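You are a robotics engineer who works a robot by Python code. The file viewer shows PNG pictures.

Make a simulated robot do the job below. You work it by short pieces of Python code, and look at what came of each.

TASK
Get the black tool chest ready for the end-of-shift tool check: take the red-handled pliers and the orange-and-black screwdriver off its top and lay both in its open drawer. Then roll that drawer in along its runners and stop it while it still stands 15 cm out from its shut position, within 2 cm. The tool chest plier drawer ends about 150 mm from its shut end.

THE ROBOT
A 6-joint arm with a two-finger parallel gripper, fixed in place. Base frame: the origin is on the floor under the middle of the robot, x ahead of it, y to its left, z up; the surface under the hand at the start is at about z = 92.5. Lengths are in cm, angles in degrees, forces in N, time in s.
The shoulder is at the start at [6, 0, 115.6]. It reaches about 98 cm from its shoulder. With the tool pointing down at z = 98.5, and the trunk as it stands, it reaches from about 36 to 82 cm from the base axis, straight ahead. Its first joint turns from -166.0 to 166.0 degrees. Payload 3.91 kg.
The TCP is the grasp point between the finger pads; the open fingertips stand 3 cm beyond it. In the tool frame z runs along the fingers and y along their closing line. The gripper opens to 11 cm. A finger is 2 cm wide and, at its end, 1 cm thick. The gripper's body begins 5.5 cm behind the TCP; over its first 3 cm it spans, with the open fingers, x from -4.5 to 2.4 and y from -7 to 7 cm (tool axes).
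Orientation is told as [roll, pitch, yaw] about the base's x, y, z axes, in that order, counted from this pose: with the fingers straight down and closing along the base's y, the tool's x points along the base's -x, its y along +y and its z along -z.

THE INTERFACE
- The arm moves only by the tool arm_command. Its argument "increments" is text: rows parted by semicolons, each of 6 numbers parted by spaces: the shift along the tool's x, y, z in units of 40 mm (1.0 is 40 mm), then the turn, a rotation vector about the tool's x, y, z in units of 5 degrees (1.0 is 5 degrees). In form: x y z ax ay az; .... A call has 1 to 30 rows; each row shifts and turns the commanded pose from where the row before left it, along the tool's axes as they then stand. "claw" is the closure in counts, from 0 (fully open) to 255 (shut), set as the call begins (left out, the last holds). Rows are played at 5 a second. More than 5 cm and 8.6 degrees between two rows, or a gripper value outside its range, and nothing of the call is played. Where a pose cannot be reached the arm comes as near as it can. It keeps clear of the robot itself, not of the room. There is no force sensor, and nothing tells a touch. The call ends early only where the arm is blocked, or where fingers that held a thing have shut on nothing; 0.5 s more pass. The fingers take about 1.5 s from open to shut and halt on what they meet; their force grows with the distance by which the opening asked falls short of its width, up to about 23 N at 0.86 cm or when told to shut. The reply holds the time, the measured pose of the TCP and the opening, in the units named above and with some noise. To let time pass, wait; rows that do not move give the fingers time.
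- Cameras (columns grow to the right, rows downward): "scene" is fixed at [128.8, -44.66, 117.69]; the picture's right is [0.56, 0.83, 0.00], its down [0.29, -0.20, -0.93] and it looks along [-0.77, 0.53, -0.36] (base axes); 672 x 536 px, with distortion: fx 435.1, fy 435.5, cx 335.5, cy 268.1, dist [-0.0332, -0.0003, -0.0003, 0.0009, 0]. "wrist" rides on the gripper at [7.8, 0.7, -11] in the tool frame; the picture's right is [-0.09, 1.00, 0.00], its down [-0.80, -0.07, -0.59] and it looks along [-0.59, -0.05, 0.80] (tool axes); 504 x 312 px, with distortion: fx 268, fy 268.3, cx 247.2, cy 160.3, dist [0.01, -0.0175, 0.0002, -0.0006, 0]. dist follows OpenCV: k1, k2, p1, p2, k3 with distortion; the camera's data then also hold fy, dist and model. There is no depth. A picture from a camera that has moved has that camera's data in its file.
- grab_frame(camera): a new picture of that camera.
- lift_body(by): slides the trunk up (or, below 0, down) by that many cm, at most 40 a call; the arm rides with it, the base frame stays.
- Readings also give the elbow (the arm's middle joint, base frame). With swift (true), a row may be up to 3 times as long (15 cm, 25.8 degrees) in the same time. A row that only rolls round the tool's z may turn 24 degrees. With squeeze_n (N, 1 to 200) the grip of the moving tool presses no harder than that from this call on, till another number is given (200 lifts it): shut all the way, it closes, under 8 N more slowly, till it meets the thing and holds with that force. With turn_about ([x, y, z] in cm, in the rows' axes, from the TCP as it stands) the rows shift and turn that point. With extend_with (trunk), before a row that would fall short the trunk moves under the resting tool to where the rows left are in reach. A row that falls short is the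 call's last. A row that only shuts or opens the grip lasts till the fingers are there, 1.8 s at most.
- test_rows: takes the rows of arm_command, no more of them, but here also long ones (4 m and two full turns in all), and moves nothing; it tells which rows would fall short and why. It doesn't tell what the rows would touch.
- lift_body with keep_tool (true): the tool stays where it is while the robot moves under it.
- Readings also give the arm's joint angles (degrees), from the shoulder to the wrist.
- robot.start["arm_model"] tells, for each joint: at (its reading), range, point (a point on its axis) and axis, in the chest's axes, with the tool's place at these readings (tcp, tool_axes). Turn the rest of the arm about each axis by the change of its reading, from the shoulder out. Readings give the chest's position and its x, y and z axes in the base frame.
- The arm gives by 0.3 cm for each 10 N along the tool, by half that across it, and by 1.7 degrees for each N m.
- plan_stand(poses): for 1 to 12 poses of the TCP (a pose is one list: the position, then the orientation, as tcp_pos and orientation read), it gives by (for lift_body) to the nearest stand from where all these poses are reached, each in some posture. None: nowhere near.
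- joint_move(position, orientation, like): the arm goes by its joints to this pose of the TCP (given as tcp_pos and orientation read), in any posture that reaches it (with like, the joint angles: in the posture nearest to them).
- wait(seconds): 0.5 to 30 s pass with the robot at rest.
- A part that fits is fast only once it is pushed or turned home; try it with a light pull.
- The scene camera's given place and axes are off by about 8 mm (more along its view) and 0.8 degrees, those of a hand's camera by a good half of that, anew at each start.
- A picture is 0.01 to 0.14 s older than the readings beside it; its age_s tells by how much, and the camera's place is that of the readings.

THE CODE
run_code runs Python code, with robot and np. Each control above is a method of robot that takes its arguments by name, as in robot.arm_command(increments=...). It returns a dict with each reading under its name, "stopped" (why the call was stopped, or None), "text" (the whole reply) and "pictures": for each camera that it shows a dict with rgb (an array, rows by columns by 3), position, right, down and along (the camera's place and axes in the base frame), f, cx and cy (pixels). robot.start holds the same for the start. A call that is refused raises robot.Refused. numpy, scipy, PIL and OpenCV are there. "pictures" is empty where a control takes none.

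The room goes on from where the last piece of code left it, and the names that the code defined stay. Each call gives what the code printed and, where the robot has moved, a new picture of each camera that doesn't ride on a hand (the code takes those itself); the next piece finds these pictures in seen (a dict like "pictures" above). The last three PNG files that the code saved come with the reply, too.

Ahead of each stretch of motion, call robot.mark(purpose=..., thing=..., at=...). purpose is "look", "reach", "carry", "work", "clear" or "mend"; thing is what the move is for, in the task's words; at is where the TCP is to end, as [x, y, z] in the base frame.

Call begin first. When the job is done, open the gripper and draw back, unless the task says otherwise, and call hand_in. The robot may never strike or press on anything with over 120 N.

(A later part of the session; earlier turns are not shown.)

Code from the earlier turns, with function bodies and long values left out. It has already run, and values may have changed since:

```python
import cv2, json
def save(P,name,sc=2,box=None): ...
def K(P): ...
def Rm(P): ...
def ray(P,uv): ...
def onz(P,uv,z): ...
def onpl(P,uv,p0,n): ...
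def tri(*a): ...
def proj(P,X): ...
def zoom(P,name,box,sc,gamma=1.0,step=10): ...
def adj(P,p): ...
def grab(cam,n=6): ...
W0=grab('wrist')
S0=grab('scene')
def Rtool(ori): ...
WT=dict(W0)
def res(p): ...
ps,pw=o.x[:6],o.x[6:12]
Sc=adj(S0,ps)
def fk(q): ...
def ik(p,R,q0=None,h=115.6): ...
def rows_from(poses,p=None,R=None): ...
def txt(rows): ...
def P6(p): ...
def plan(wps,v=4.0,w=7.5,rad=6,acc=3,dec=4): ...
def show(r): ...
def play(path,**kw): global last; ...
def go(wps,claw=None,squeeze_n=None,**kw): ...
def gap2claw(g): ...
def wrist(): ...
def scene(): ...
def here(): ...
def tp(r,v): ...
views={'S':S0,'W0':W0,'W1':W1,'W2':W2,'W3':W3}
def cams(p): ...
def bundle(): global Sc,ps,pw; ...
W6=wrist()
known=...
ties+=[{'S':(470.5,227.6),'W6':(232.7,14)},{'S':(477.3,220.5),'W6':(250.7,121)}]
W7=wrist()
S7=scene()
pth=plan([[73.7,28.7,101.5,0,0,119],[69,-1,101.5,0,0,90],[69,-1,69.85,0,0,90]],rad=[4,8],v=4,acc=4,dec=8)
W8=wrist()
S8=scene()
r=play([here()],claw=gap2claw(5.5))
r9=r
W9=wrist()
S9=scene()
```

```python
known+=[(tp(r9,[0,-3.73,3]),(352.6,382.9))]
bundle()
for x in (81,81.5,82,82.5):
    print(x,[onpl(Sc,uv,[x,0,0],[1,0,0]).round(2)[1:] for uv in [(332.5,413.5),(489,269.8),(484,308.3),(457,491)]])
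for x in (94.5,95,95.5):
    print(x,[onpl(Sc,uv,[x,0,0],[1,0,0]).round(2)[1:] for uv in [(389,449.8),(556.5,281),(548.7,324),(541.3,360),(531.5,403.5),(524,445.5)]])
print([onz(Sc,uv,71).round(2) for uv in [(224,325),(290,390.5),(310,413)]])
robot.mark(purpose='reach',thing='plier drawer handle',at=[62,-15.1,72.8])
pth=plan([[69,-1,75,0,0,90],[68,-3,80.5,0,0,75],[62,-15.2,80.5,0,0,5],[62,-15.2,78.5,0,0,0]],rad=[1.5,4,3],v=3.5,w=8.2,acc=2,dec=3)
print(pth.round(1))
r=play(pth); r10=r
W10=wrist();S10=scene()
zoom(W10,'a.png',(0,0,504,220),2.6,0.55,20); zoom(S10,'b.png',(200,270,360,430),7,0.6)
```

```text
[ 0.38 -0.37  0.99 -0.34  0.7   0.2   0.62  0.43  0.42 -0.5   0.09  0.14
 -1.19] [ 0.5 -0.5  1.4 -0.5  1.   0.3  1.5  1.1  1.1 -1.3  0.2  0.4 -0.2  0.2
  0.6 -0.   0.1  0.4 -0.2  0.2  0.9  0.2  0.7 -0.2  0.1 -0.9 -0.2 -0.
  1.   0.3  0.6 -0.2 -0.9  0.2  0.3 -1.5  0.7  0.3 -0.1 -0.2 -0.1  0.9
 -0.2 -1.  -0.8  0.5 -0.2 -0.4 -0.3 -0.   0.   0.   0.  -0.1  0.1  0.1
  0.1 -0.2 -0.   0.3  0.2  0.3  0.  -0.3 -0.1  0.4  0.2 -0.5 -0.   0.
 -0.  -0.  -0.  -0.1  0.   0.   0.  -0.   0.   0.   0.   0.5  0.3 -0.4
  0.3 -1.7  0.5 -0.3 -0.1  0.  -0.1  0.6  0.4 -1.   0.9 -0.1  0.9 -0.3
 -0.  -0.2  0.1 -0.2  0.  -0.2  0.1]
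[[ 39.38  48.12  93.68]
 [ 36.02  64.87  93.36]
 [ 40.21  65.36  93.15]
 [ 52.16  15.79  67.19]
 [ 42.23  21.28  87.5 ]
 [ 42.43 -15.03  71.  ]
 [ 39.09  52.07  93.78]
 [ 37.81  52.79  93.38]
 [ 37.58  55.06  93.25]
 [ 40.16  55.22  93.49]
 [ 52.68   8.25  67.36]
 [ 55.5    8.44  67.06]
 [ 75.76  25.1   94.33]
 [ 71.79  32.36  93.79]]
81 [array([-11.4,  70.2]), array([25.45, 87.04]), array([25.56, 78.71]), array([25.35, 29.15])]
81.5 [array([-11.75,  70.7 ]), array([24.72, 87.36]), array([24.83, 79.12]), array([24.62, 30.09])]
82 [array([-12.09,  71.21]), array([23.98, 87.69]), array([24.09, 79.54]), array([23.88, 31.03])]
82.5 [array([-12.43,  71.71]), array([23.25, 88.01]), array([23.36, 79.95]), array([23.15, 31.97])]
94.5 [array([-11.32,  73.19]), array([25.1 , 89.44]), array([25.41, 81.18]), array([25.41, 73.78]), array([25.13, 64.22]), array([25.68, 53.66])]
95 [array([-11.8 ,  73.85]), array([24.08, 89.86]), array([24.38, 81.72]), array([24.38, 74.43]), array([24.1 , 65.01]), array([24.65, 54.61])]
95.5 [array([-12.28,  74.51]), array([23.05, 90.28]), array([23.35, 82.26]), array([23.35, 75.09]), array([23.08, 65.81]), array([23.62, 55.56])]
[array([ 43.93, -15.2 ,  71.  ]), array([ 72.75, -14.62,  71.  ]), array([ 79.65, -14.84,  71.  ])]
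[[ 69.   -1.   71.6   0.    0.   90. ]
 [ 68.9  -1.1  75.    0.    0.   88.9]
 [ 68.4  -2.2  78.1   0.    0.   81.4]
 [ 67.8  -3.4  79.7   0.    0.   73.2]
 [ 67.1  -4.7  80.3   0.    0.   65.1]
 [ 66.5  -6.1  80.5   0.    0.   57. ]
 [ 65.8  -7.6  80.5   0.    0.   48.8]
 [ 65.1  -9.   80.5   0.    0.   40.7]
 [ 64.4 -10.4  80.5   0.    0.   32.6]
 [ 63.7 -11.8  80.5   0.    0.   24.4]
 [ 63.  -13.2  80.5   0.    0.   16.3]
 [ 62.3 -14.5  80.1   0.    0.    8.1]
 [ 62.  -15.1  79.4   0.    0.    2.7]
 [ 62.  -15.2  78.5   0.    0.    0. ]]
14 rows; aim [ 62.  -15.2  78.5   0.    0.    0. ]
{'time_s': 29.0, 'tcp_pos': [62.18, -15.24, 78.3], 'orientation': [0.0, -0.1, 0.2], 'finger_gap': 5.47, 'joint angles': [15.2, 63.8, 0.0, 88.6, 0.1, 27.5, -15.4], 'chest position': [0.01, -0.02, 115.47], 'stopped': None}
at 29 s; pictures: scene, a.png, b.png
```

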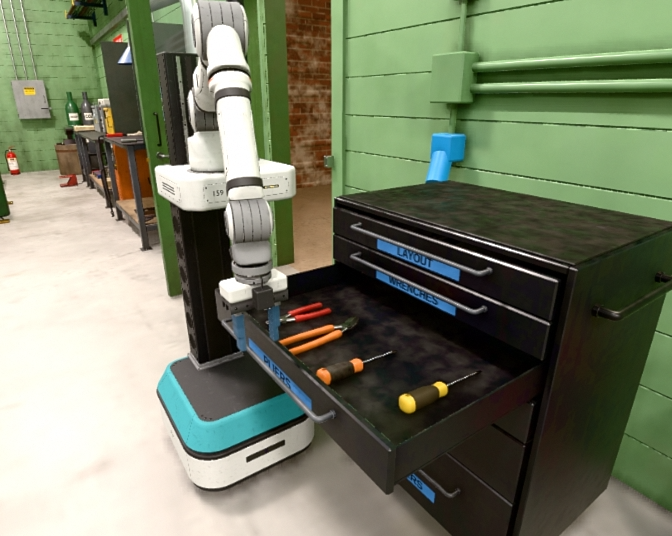

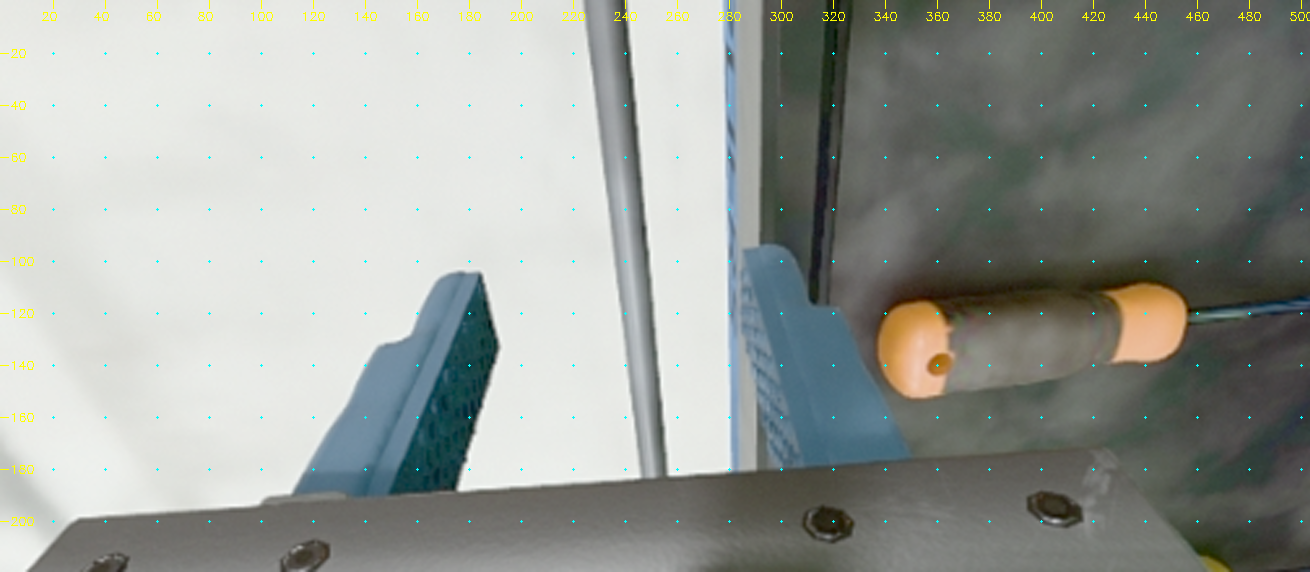

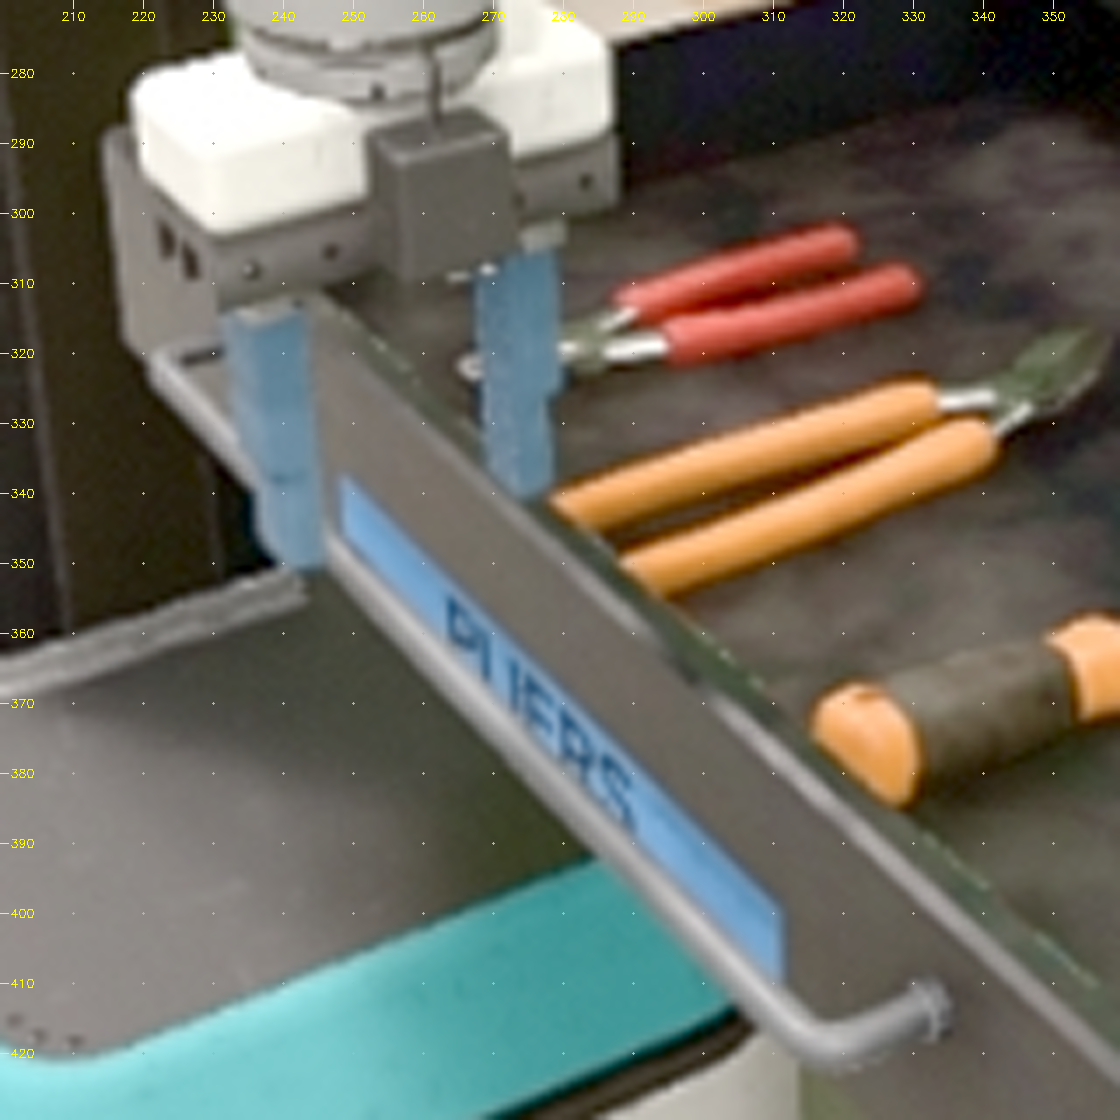

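```python
known+=[(tp(r10,[-1,-3.25,3]),(243,351)),(tp(r10,[-1,3.25,3]),(276,340))]
views['W10']=W10
ties+=[{'S':(322.8,368.5),'W10':(360.6,139.3)},{'S':(361.3,361.8),'W10':(455,122)}]
bundle()
W10c=adj(W10,pw)
for uv in [(224.5,2),(240.5,2),(246,180),(255.5,180)]: print('bar',onz(W10c,uv,71).round(2))
for uv in [(278,2),(280.5,178)]: print('face bottom',onz(W10c,uv,66).round(2))
for uv in [(282.5,2),(283.5,178)]: print('label top',onz(W10c,uv,69.5).round(2))
for uv in [(292.5,2),(292,90),(290.5,178)]: print('face top',onz(W10c,uv,73.7).round(2))
for y in (-15.3,-15.1,-14.9): print([onpl(Sc,uv,[0,y,0],[0,1,0]).round(2) for uv in [(224,324.5),(250,350.5),(270,370.5),(290,391),(305,406.5)]])
print('finger thick part',onpl(adj(WT,pw),(321.5,118),[1,0,0],[1,0,0]),onpl(adj(WT,pw),(144.5,133),[1,0,0],[1,0,0]))
```

```text
[ 0.5  -0.14  1.07 -0.23  0.65  0.16  0.6   0.42  0.4  -0.55  0.15  0.15
 -1.14] [ 0.7 -0.2  1.5 -0.3  0.9  0.2  1.5  1.1  1.  -1.4  0.4  0.4 -0.1  0.2
  0.7  0.1  0.3  0.7  0.   0.4  0.6  0.1  0.4 -0.4 -0.  -1.4 -0.3 -0.6
  0.7  0.2  0.3 -0.3 -1.5 -0.1  1.9 -0.1 -0.1  0.8  0.4 -1.6  0.7  0.2
 -0.3 -0.3 -0.3  0.8 -0.2 -1.1 -0.8  0.7 -0.2 -0.4 -0.4  0.1 -0.  -0.
 -0.  -0.   0.   0.   0.  -0.2 -0.   0.2  0.1  0.4  0.  -0.3 -0.2  0.3
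  0.2 -0.5 -0.  -0.   0.   0.   0.  -0.1  0.1  0.1  0.1 -0.1  0.   0.
  0.1  0.3  0.2 -0.4  0.4 -1.6  0.5 -0.3 -0.1  0.  -0.   0.5  0.2 -1.
  0.9 -0.1  0.9 -0.4 -0.  -0.3  0.1 -0.3  0.  -0.2  0.1 -0.5  0.4  0.5
  0.2 -0.5  0.6  0.5  0.2]
[[ 39.37  48.13  93.72]
 [ 36.    64.86  93.43]
 [ 40.19  65.35  93.22]
 [ 52.19  15.81  67.2 ]
 [ 42.26  21.28  87.5 ]
 [ 42.49 -14.99  70.97]
 [ 39.08  52.05  93.89]
 [ 37.8   52.78  93.48]
 [ 37.57  55.03  93.35]
 [ 40.15  55.21  93.54]
 [ 52.7    8.28  67.34]
 [ 55.52   8.47  67.04]
 [ 75.75  25.11  94.27]
 [ 71.77  32.39  93.74]
 [ 68.61  -5.15  69.41]
 [ 68.77   4.15  67.5 ]]
bar [ 56.95 -15.58  71.  ]
bar [ 57.03 -14.63  71.  ]
bar [ 71.   -15.58  71.  ]
bar [ 71.08 -14.72  71.  ]
face bottom [ 57.85 -11.95  66.  ]
face bottom [ 75.43 -12.    66.  ]
label top [ 57.44 -11.99  69.5 ]
label top [ 72.39 -12.02  69.5 ]
face top [ 56.96 -11.94  73.7 ]
face top [ 61.63 -11.91  73.7 ]
face top [ 68.74 -11.93  73.7 ]
[array([ 44.45, -15.3 ,  71.34]), array([ 58.2 , -15.3 ,  71.72]), array([ 66.84, -15.3 ,  71.95]), array([ 74.21, -15.3 ,  72.02]), array([ 79.07, -15.3 ,  72.04])]
[array([ 43.86, -15.1 ,  71.02]), array([ 57.7, -15.1,  71.4]), array([ 66.41, -15.1 ,  71.63]), array([ 73.83, -15.1 ,  71.7 ]), array([ 78.72, -15.1 ,  71.72])]
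[array([ 43.27, -14.9 ,  70.69]), array([ 57.21, -14.9 ,  71.08]), array([ 65.97, -14.9 ,  71.31]), array([ 73.44, -14.9 ,  71.38]), array([ 78.37, -14.9 ,  71.4 ])]
finger thick part [1.         4.13407746 0.04565994] [ 1.         -4.12053887 -0.03637492]
at 29 s; pictures: none, as the robot has not moved
```

```python
robot.mark(purpose='reach',thing='plier drawer handle',at=[62,-15.15,73.2])
pth=[[62,y,z,0,0,0] for y,z in [(-15.2,78.4),(-15.2,78.1),(-15.2,77.6),(-15.18,76.6),(-15.16,75.2),(-15.14,73.9),(-15.12,73.2)]]
r=play(pth,claw=gap2claw(2.4))
W11=wrist()
if not r['stopped'] and abs(r['tcp_pos'][2]-73.2)<0.35:
    r=play([here()],claw=255)
r12=r
W12=wrist();S12=scene()
save(np.vstack([W11['rgb'][:220],W12['rgb'][:220]]),'a.png',2.5); zoom(S12,'b.png',(200,270,360,430),7,0.6)
```

```text
7 rows; aim [ 62.   -15.12  73.2    0.     0.     0.  ]
{'time_s': 30.9, 'tcp_pos': [62.03, -15.1, 73.24], 'orientation': [0.0, -0.1, 0.2], 'finger_gap': 2.36, 'joint angles': [15.1, 70.3, 0.0, 84.5, 0.0, 25.1, -15.2], 'chest position': [0.01, -0.02, 115.47], 'stopped': None}
1 rows; aim [ 62.   -15.12  73.2    0.     0.     0.  ]
{'time_s': 31.6, 'tcp_pos': [62.04, -15.06, 73.22], 'orientation': [0.0, 0.0, 0.2], 'finger_gap': 0.98, 'joint angles': [15.1, 70.3, 0.0, 84.5, 0.1, 25.1, -15.2], 'chest position': [0.02, -0.01, 115.47], 'stopped': None}
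at 32 s; pictures: scene, a.png, b.png
```

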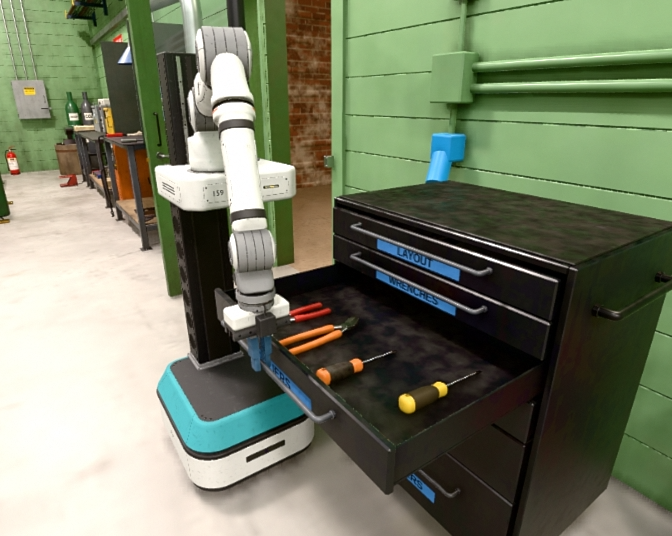

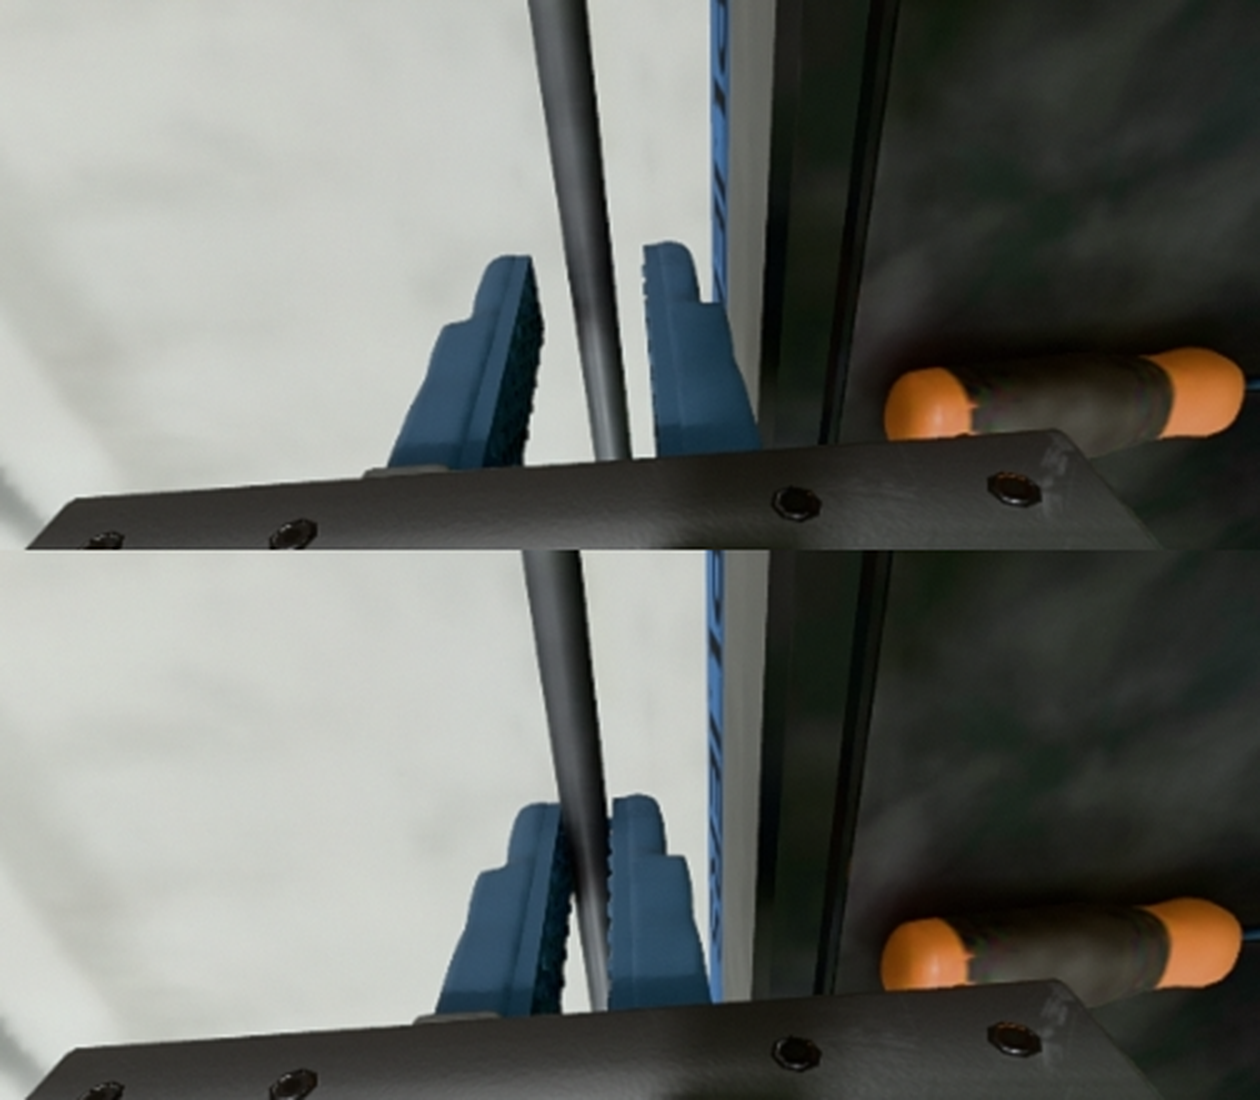

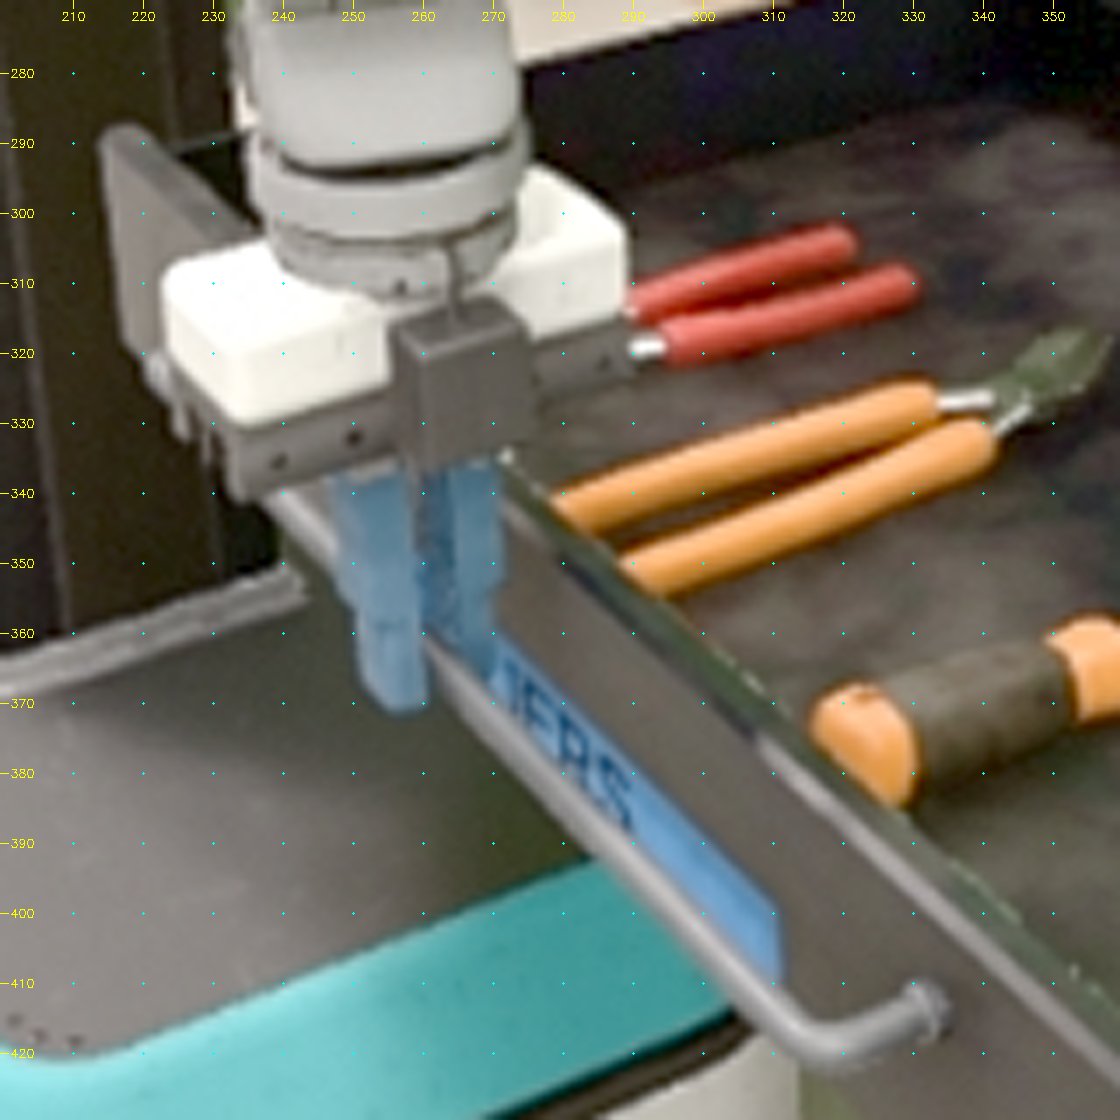

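```python
W6c=adj(W6,pw);Wc=adj(W0,pw)
ys=[onz(W6c,uv,87.6)[1] for uv in [(400,15),(460,42.5),(500,61)]]+[onz(Wc,uv,87.6)[1] for uv in [(156,100),(180,183)]]
print(np.round(ys,2))
assert abs(np.mean(ys)-21.1)<0.6
robot.mark(purpose='work',thing='plier drawer',at=[62,6.1,73.2])
r=go([[62,6.1,73.2,0,0,0]],v=1.6,acc=4,dec=5); r13=r
W13=wrist();S13=scene()
zoom(W13,'a.png',(0,0,504,220),2.6,0.55,20); zoom(S13,'b.png',(380,280,570,470),6,0.55)
```

```text
[21.12 21.02 20.91 21.39 20.95]
17 rows; aim [62.   6.1 73.2  0.   0.   0. ]
{'time_s': 35.3, 'tcp_pos': [62.13, 6.07, 73.19], 'orientation': [-0.1, -0.1, 0.1], 'finger_gap': 0.98, 'joint angles': [-6.2, 69.0, 0.0, 88.5, -0.4, 22.3, 6.6], 'chest position': [0.11, -0.05, 115.66], 'stopped': None}
at 35 s; pictures: scene, a.png, b.png
```

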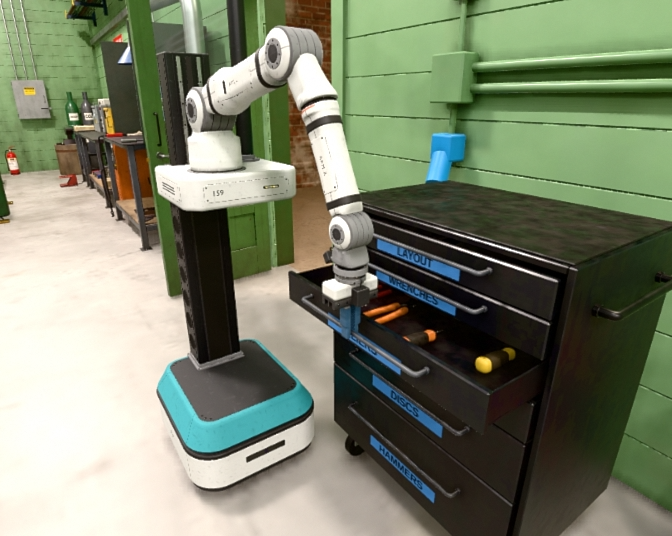

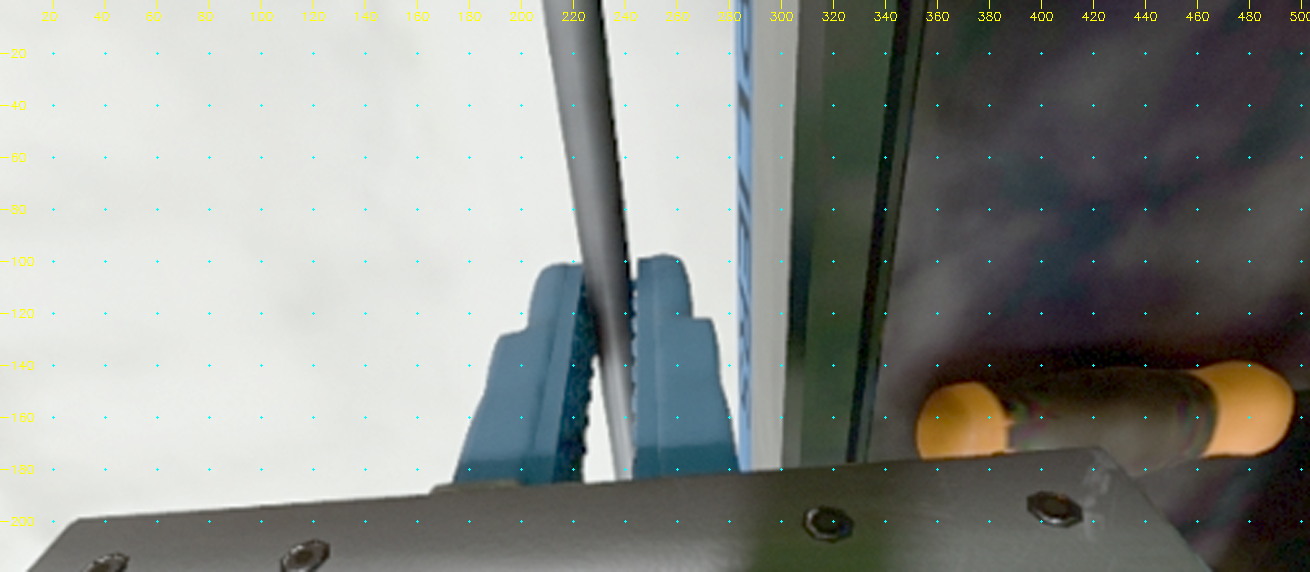

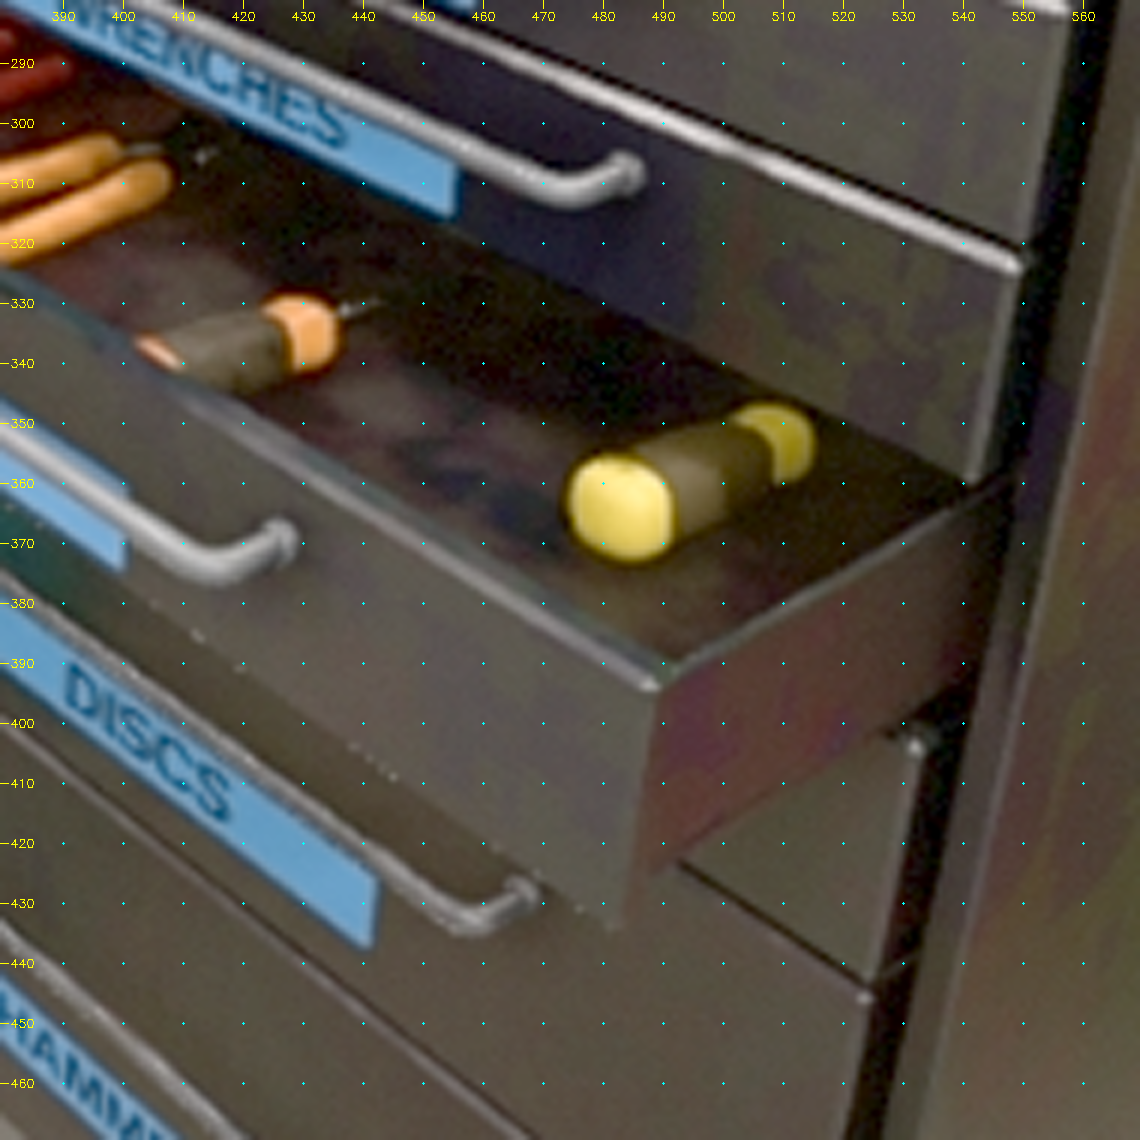

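```python
a=[onpl(Sc,uv,[82,0,0],[1,0,0]).round(2)[1:] for uv in [(426.3,369.6),(489,269.8),(484,308.3),(466.5,428.3),(457,491)]]
b=[onpl(Sc,uv,[95,0,0],[1,0,0]).round(2)[1:] for uv in [(488,393.5),(556.5,281),(548.7,324),(532,404),(523.7,445.7)]]
print(a,b); o1=np.mean([v[0] for v in a[1:]])-a[0][0];o2=np.mean([v[0] for v in b[1:]])-b[0][0];print('out',o1,o2)
assert abs(o1-15)<0.8 and abs(o2-15)<0.8
robot.mark(purpose='clear',thing='plier drawer handle',at=[60,2,92])
play([here()],claw=gap2claw(2.4))
r=go([[62,6.1,82,0,0,0],[60,2,92,0,0,0]],v=3.2,rad=4,acc=3,dec=3)
W14=wrist();S14=scene()
zoom(W14,'a.png',(0,0,504,220),2.6,0.55,20); zoom(S14,'b.png',(380,280,570,470),6,0.55); zoom(S14,'c.png',(270,230,470,390),6,0.55,20)
```

```text
[array([ 9.01, 71.2 ]), array([24.  , 87.63]), array([24.11, 79.5 ]), array([23.97, 49.98]), array([23.86, 31.19])] [array([ 9.36, 73.75]), array([24.09, 89.79]), array([24.38, 81.67]), array([24.3 , 64.82]), array([24.5, 54.7])]
out 14.975 14.9575
1 rows; aim [62.   6.1 73.2  0.   0.   0. ]
{'time_s': 36.0, 'tcp_pos': [62.01, 6.08, 73.32], 'orientation': [-0.1, -0.1, 0.1], 'finger_gap': 2.4, 'joint angles': [-6.3, 68.8, 0.0, 88.7, -0.4, 22.4, 6.6], 'chest position': [0.08, -0.04, 115.67], 'stopped': None}
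9 rows; aim [60.  2. 92.  0.  0.  0.]
{'time_s': 38.1, 'tcp_pos': [60.02, 2.0, 92.06], 'orientation': [-0.1, -0.2, 0.1], 'finger_gap': 2.4, 'joint angles': [-2.0, 44.4, 0.0, 102.7, -0.2, 32.8, 2.1], 'chest position': [0.08, -0.08, 115.65], 'stopped': None}
at 38 s; pictures: scene, a.png, b.png, c.png
```

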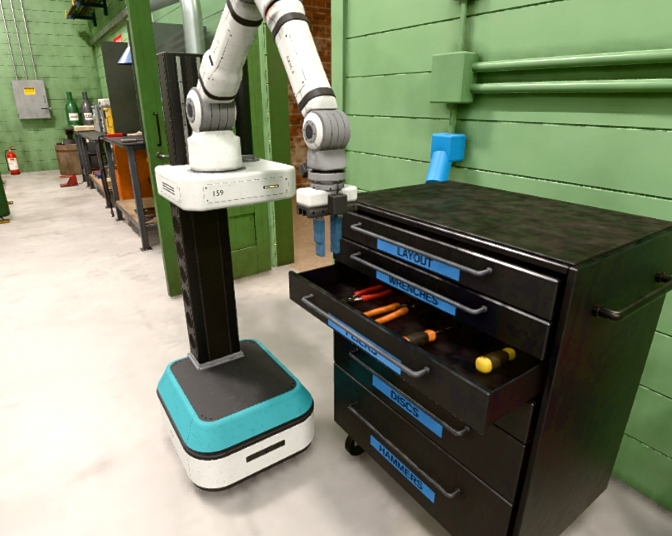

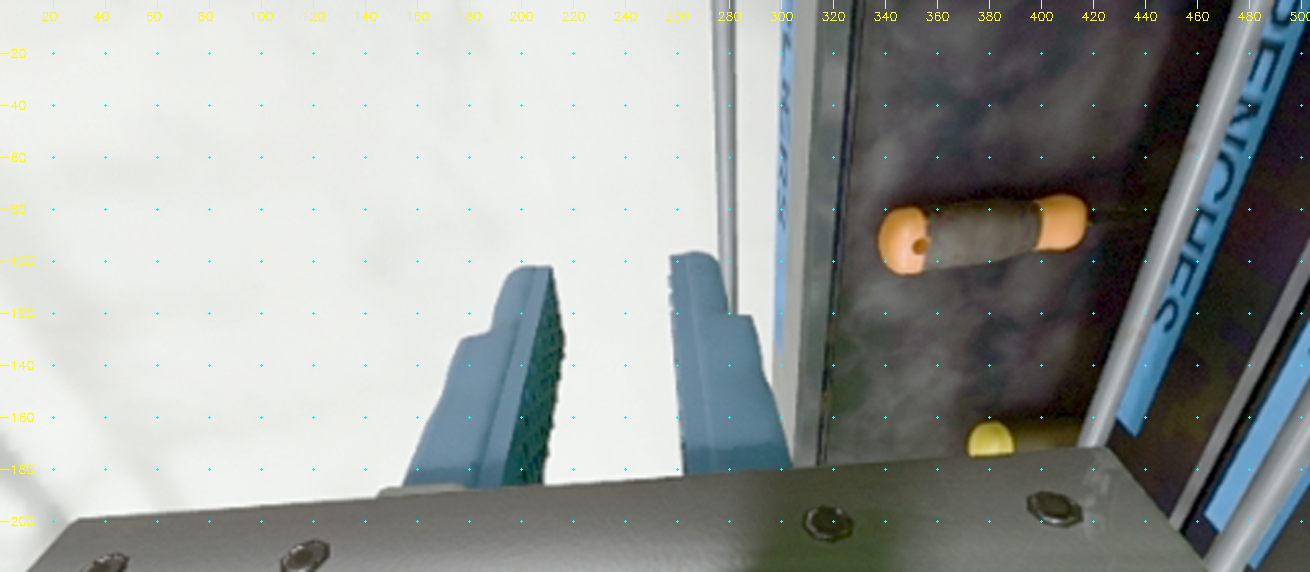

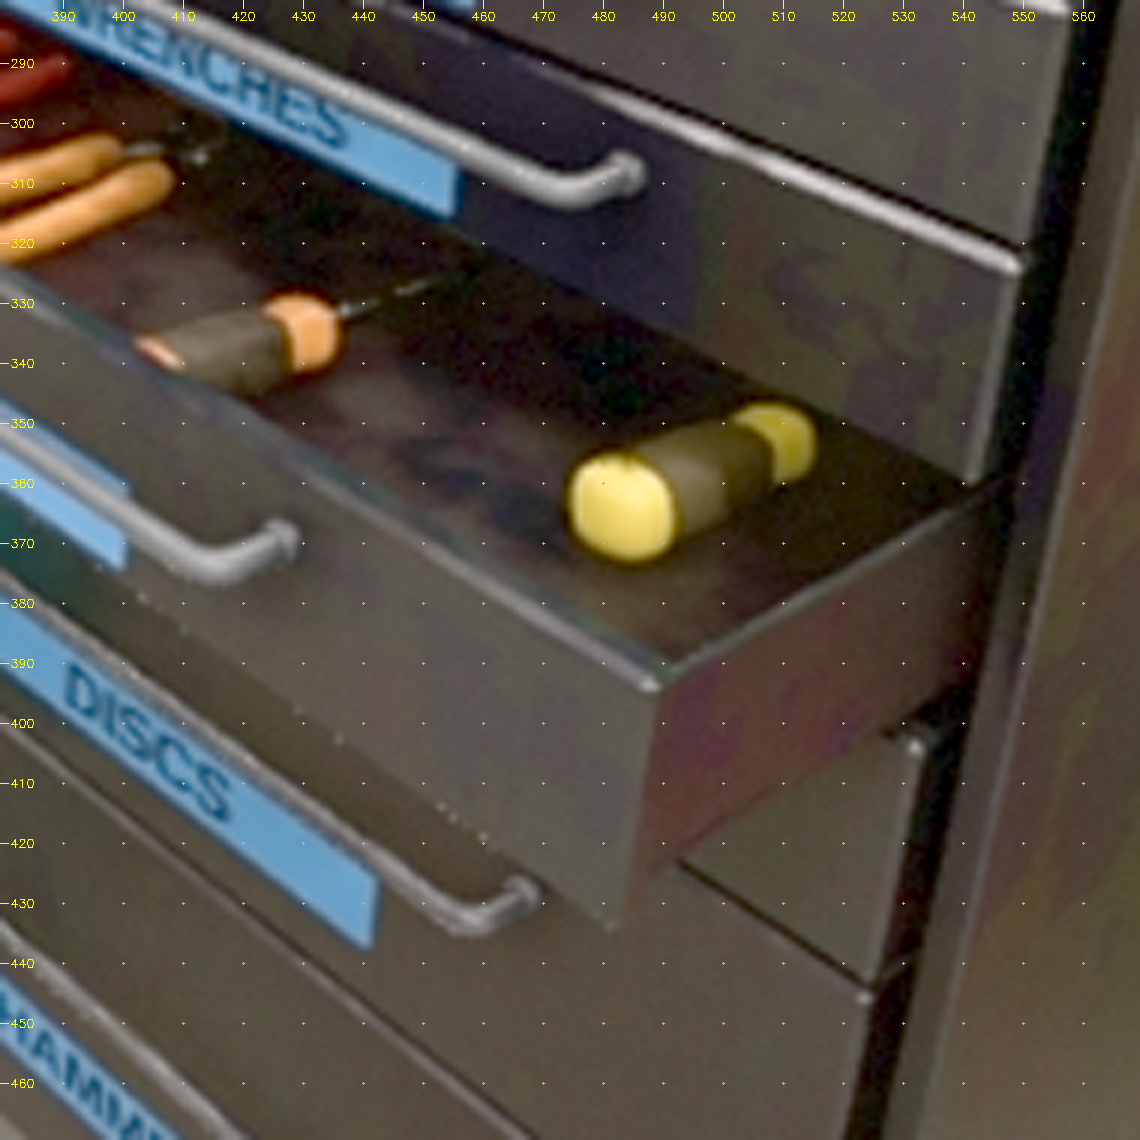

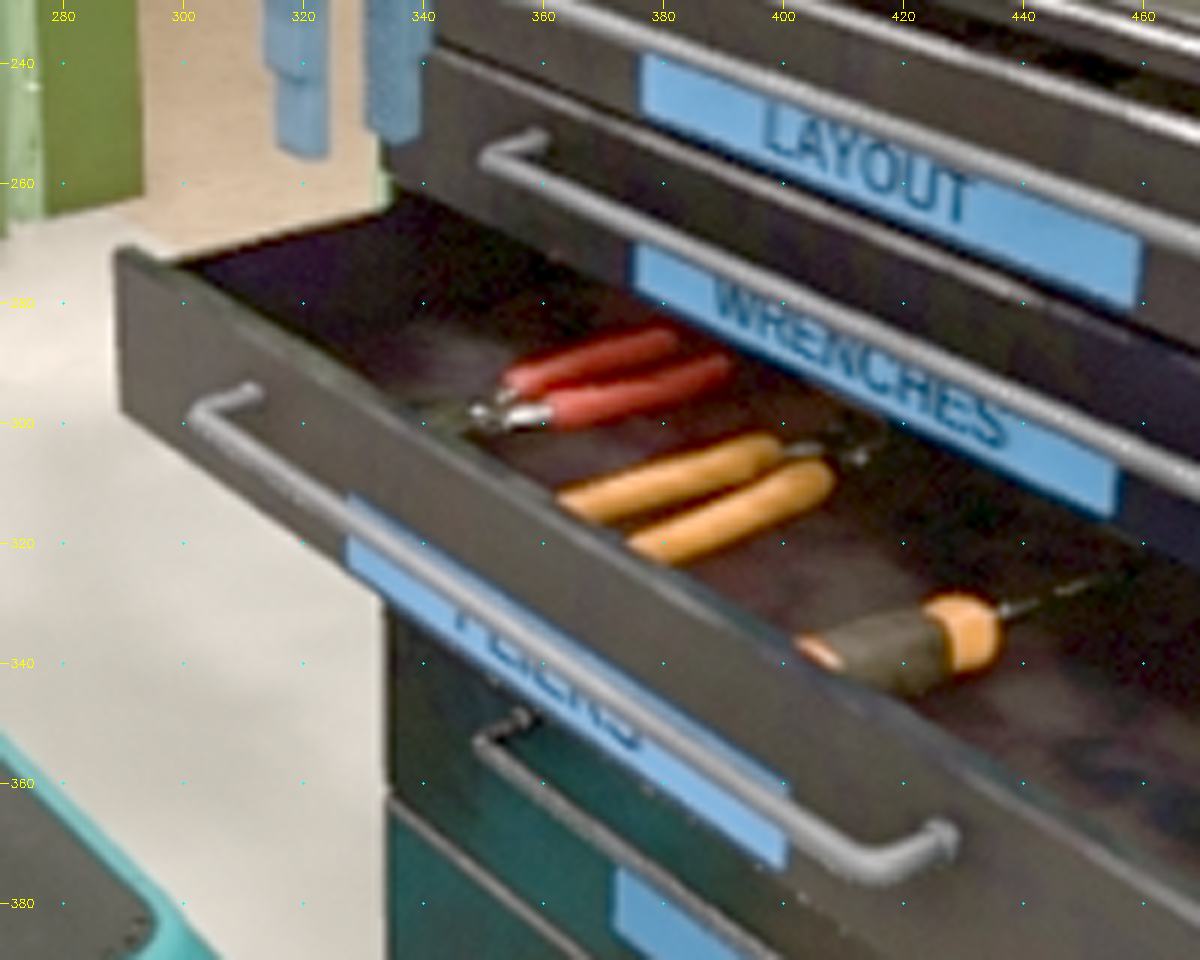

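```python
W14c=adj(W14,pw)
print('bars',onz(W14c,(278.7,60),71.2).round(2),onz(W14c,(458,60),79.5).round(2))
robot.mark(purpose='clear',thing='plier drawer',at=[57,-1,100])
r=go([[57,-1,100,0,0,0]],claw=0,v=2.2,acc=2,dec=3)
S15=scene()
g=lambda P:cv2.cvtColor(P['rgb'][355:400,390:440],cv2.COLOR_RGB2GRAY).astype(np.float32)
print('handle shift px',cv2.phaseCorrelate(g(S13),g(S15)))
save(S15,'a.png',2)
```

```text
bars [62.74  5.94 71.2 ] [61.53 20.61 79.5 ]
6 rows; aim [ 57.  -1. 100.   0.   0.   0.]
{'time_s': 39.8, 'tcp_pos': [57.01, -1.1, 100.09], 'orientation': [0.1, -0.2, 0.1], 'finger_gap': 10.97, 'joint angles': [1.3, 32.9, 0.0, 108.5, 0.2, 38.4, -1.5], 'chest position': [0.1, -0.1, 115.65], 'stopped': None}
handle shift px ((0.10755839260701094, 0.5810300785199729), 0.9824736408657497)
at 40 s; pictures: scene, a.png
```

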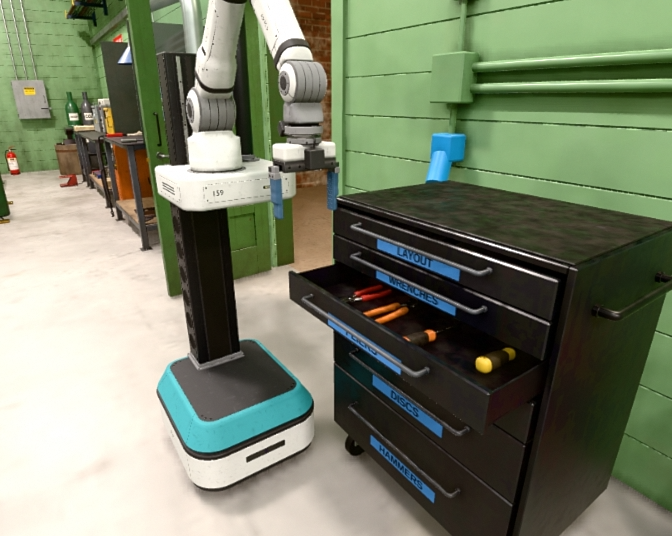

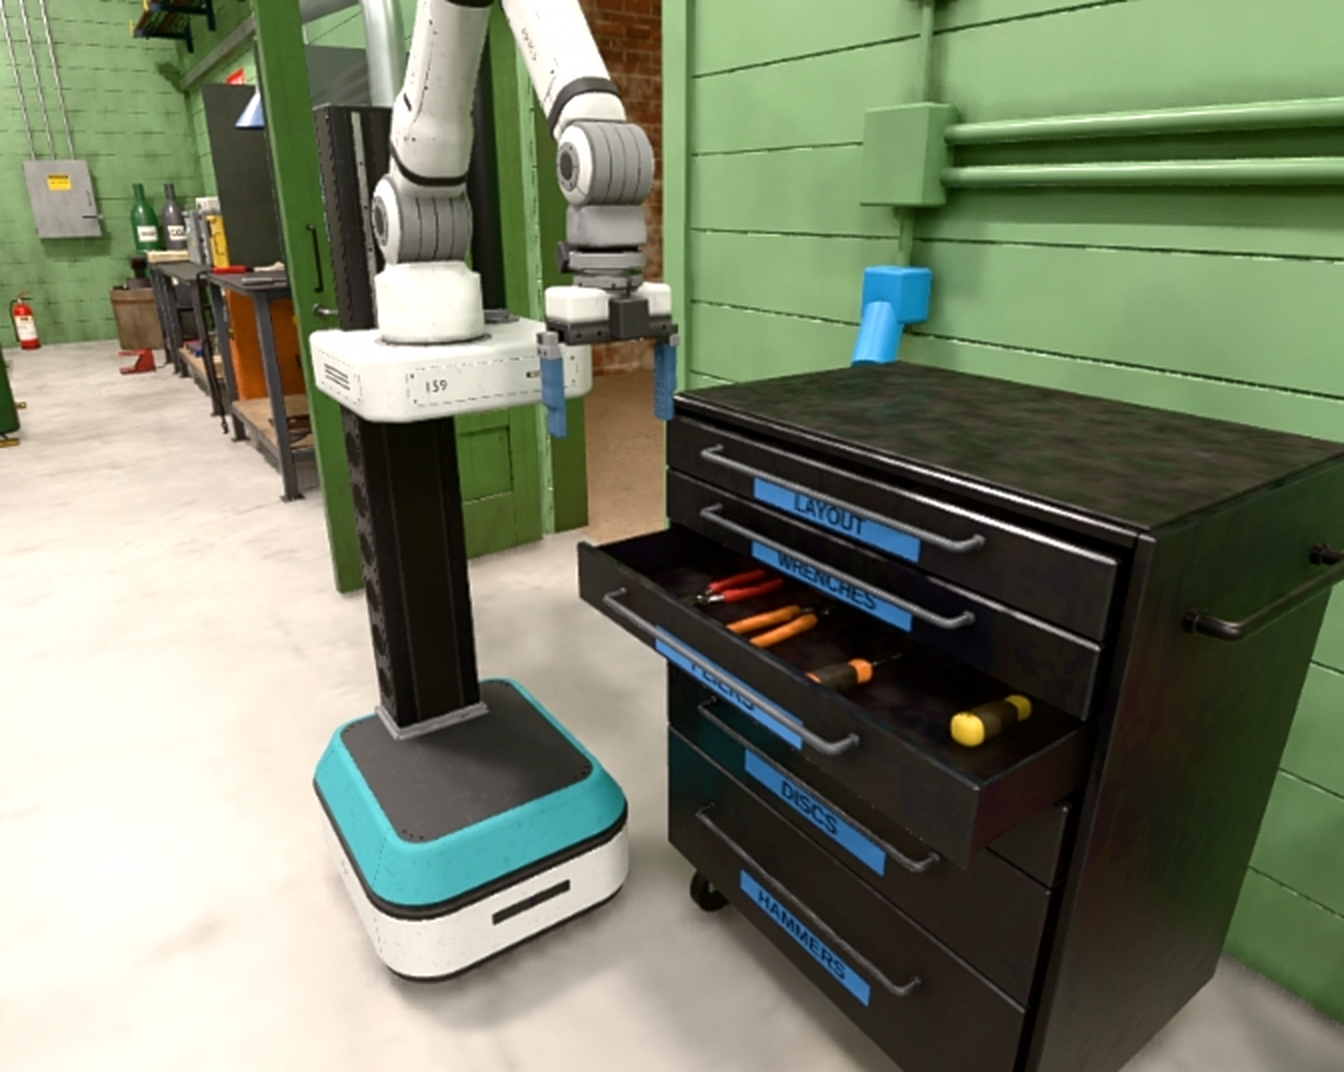

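Request:
hand_in()

```text
Handed in.
```

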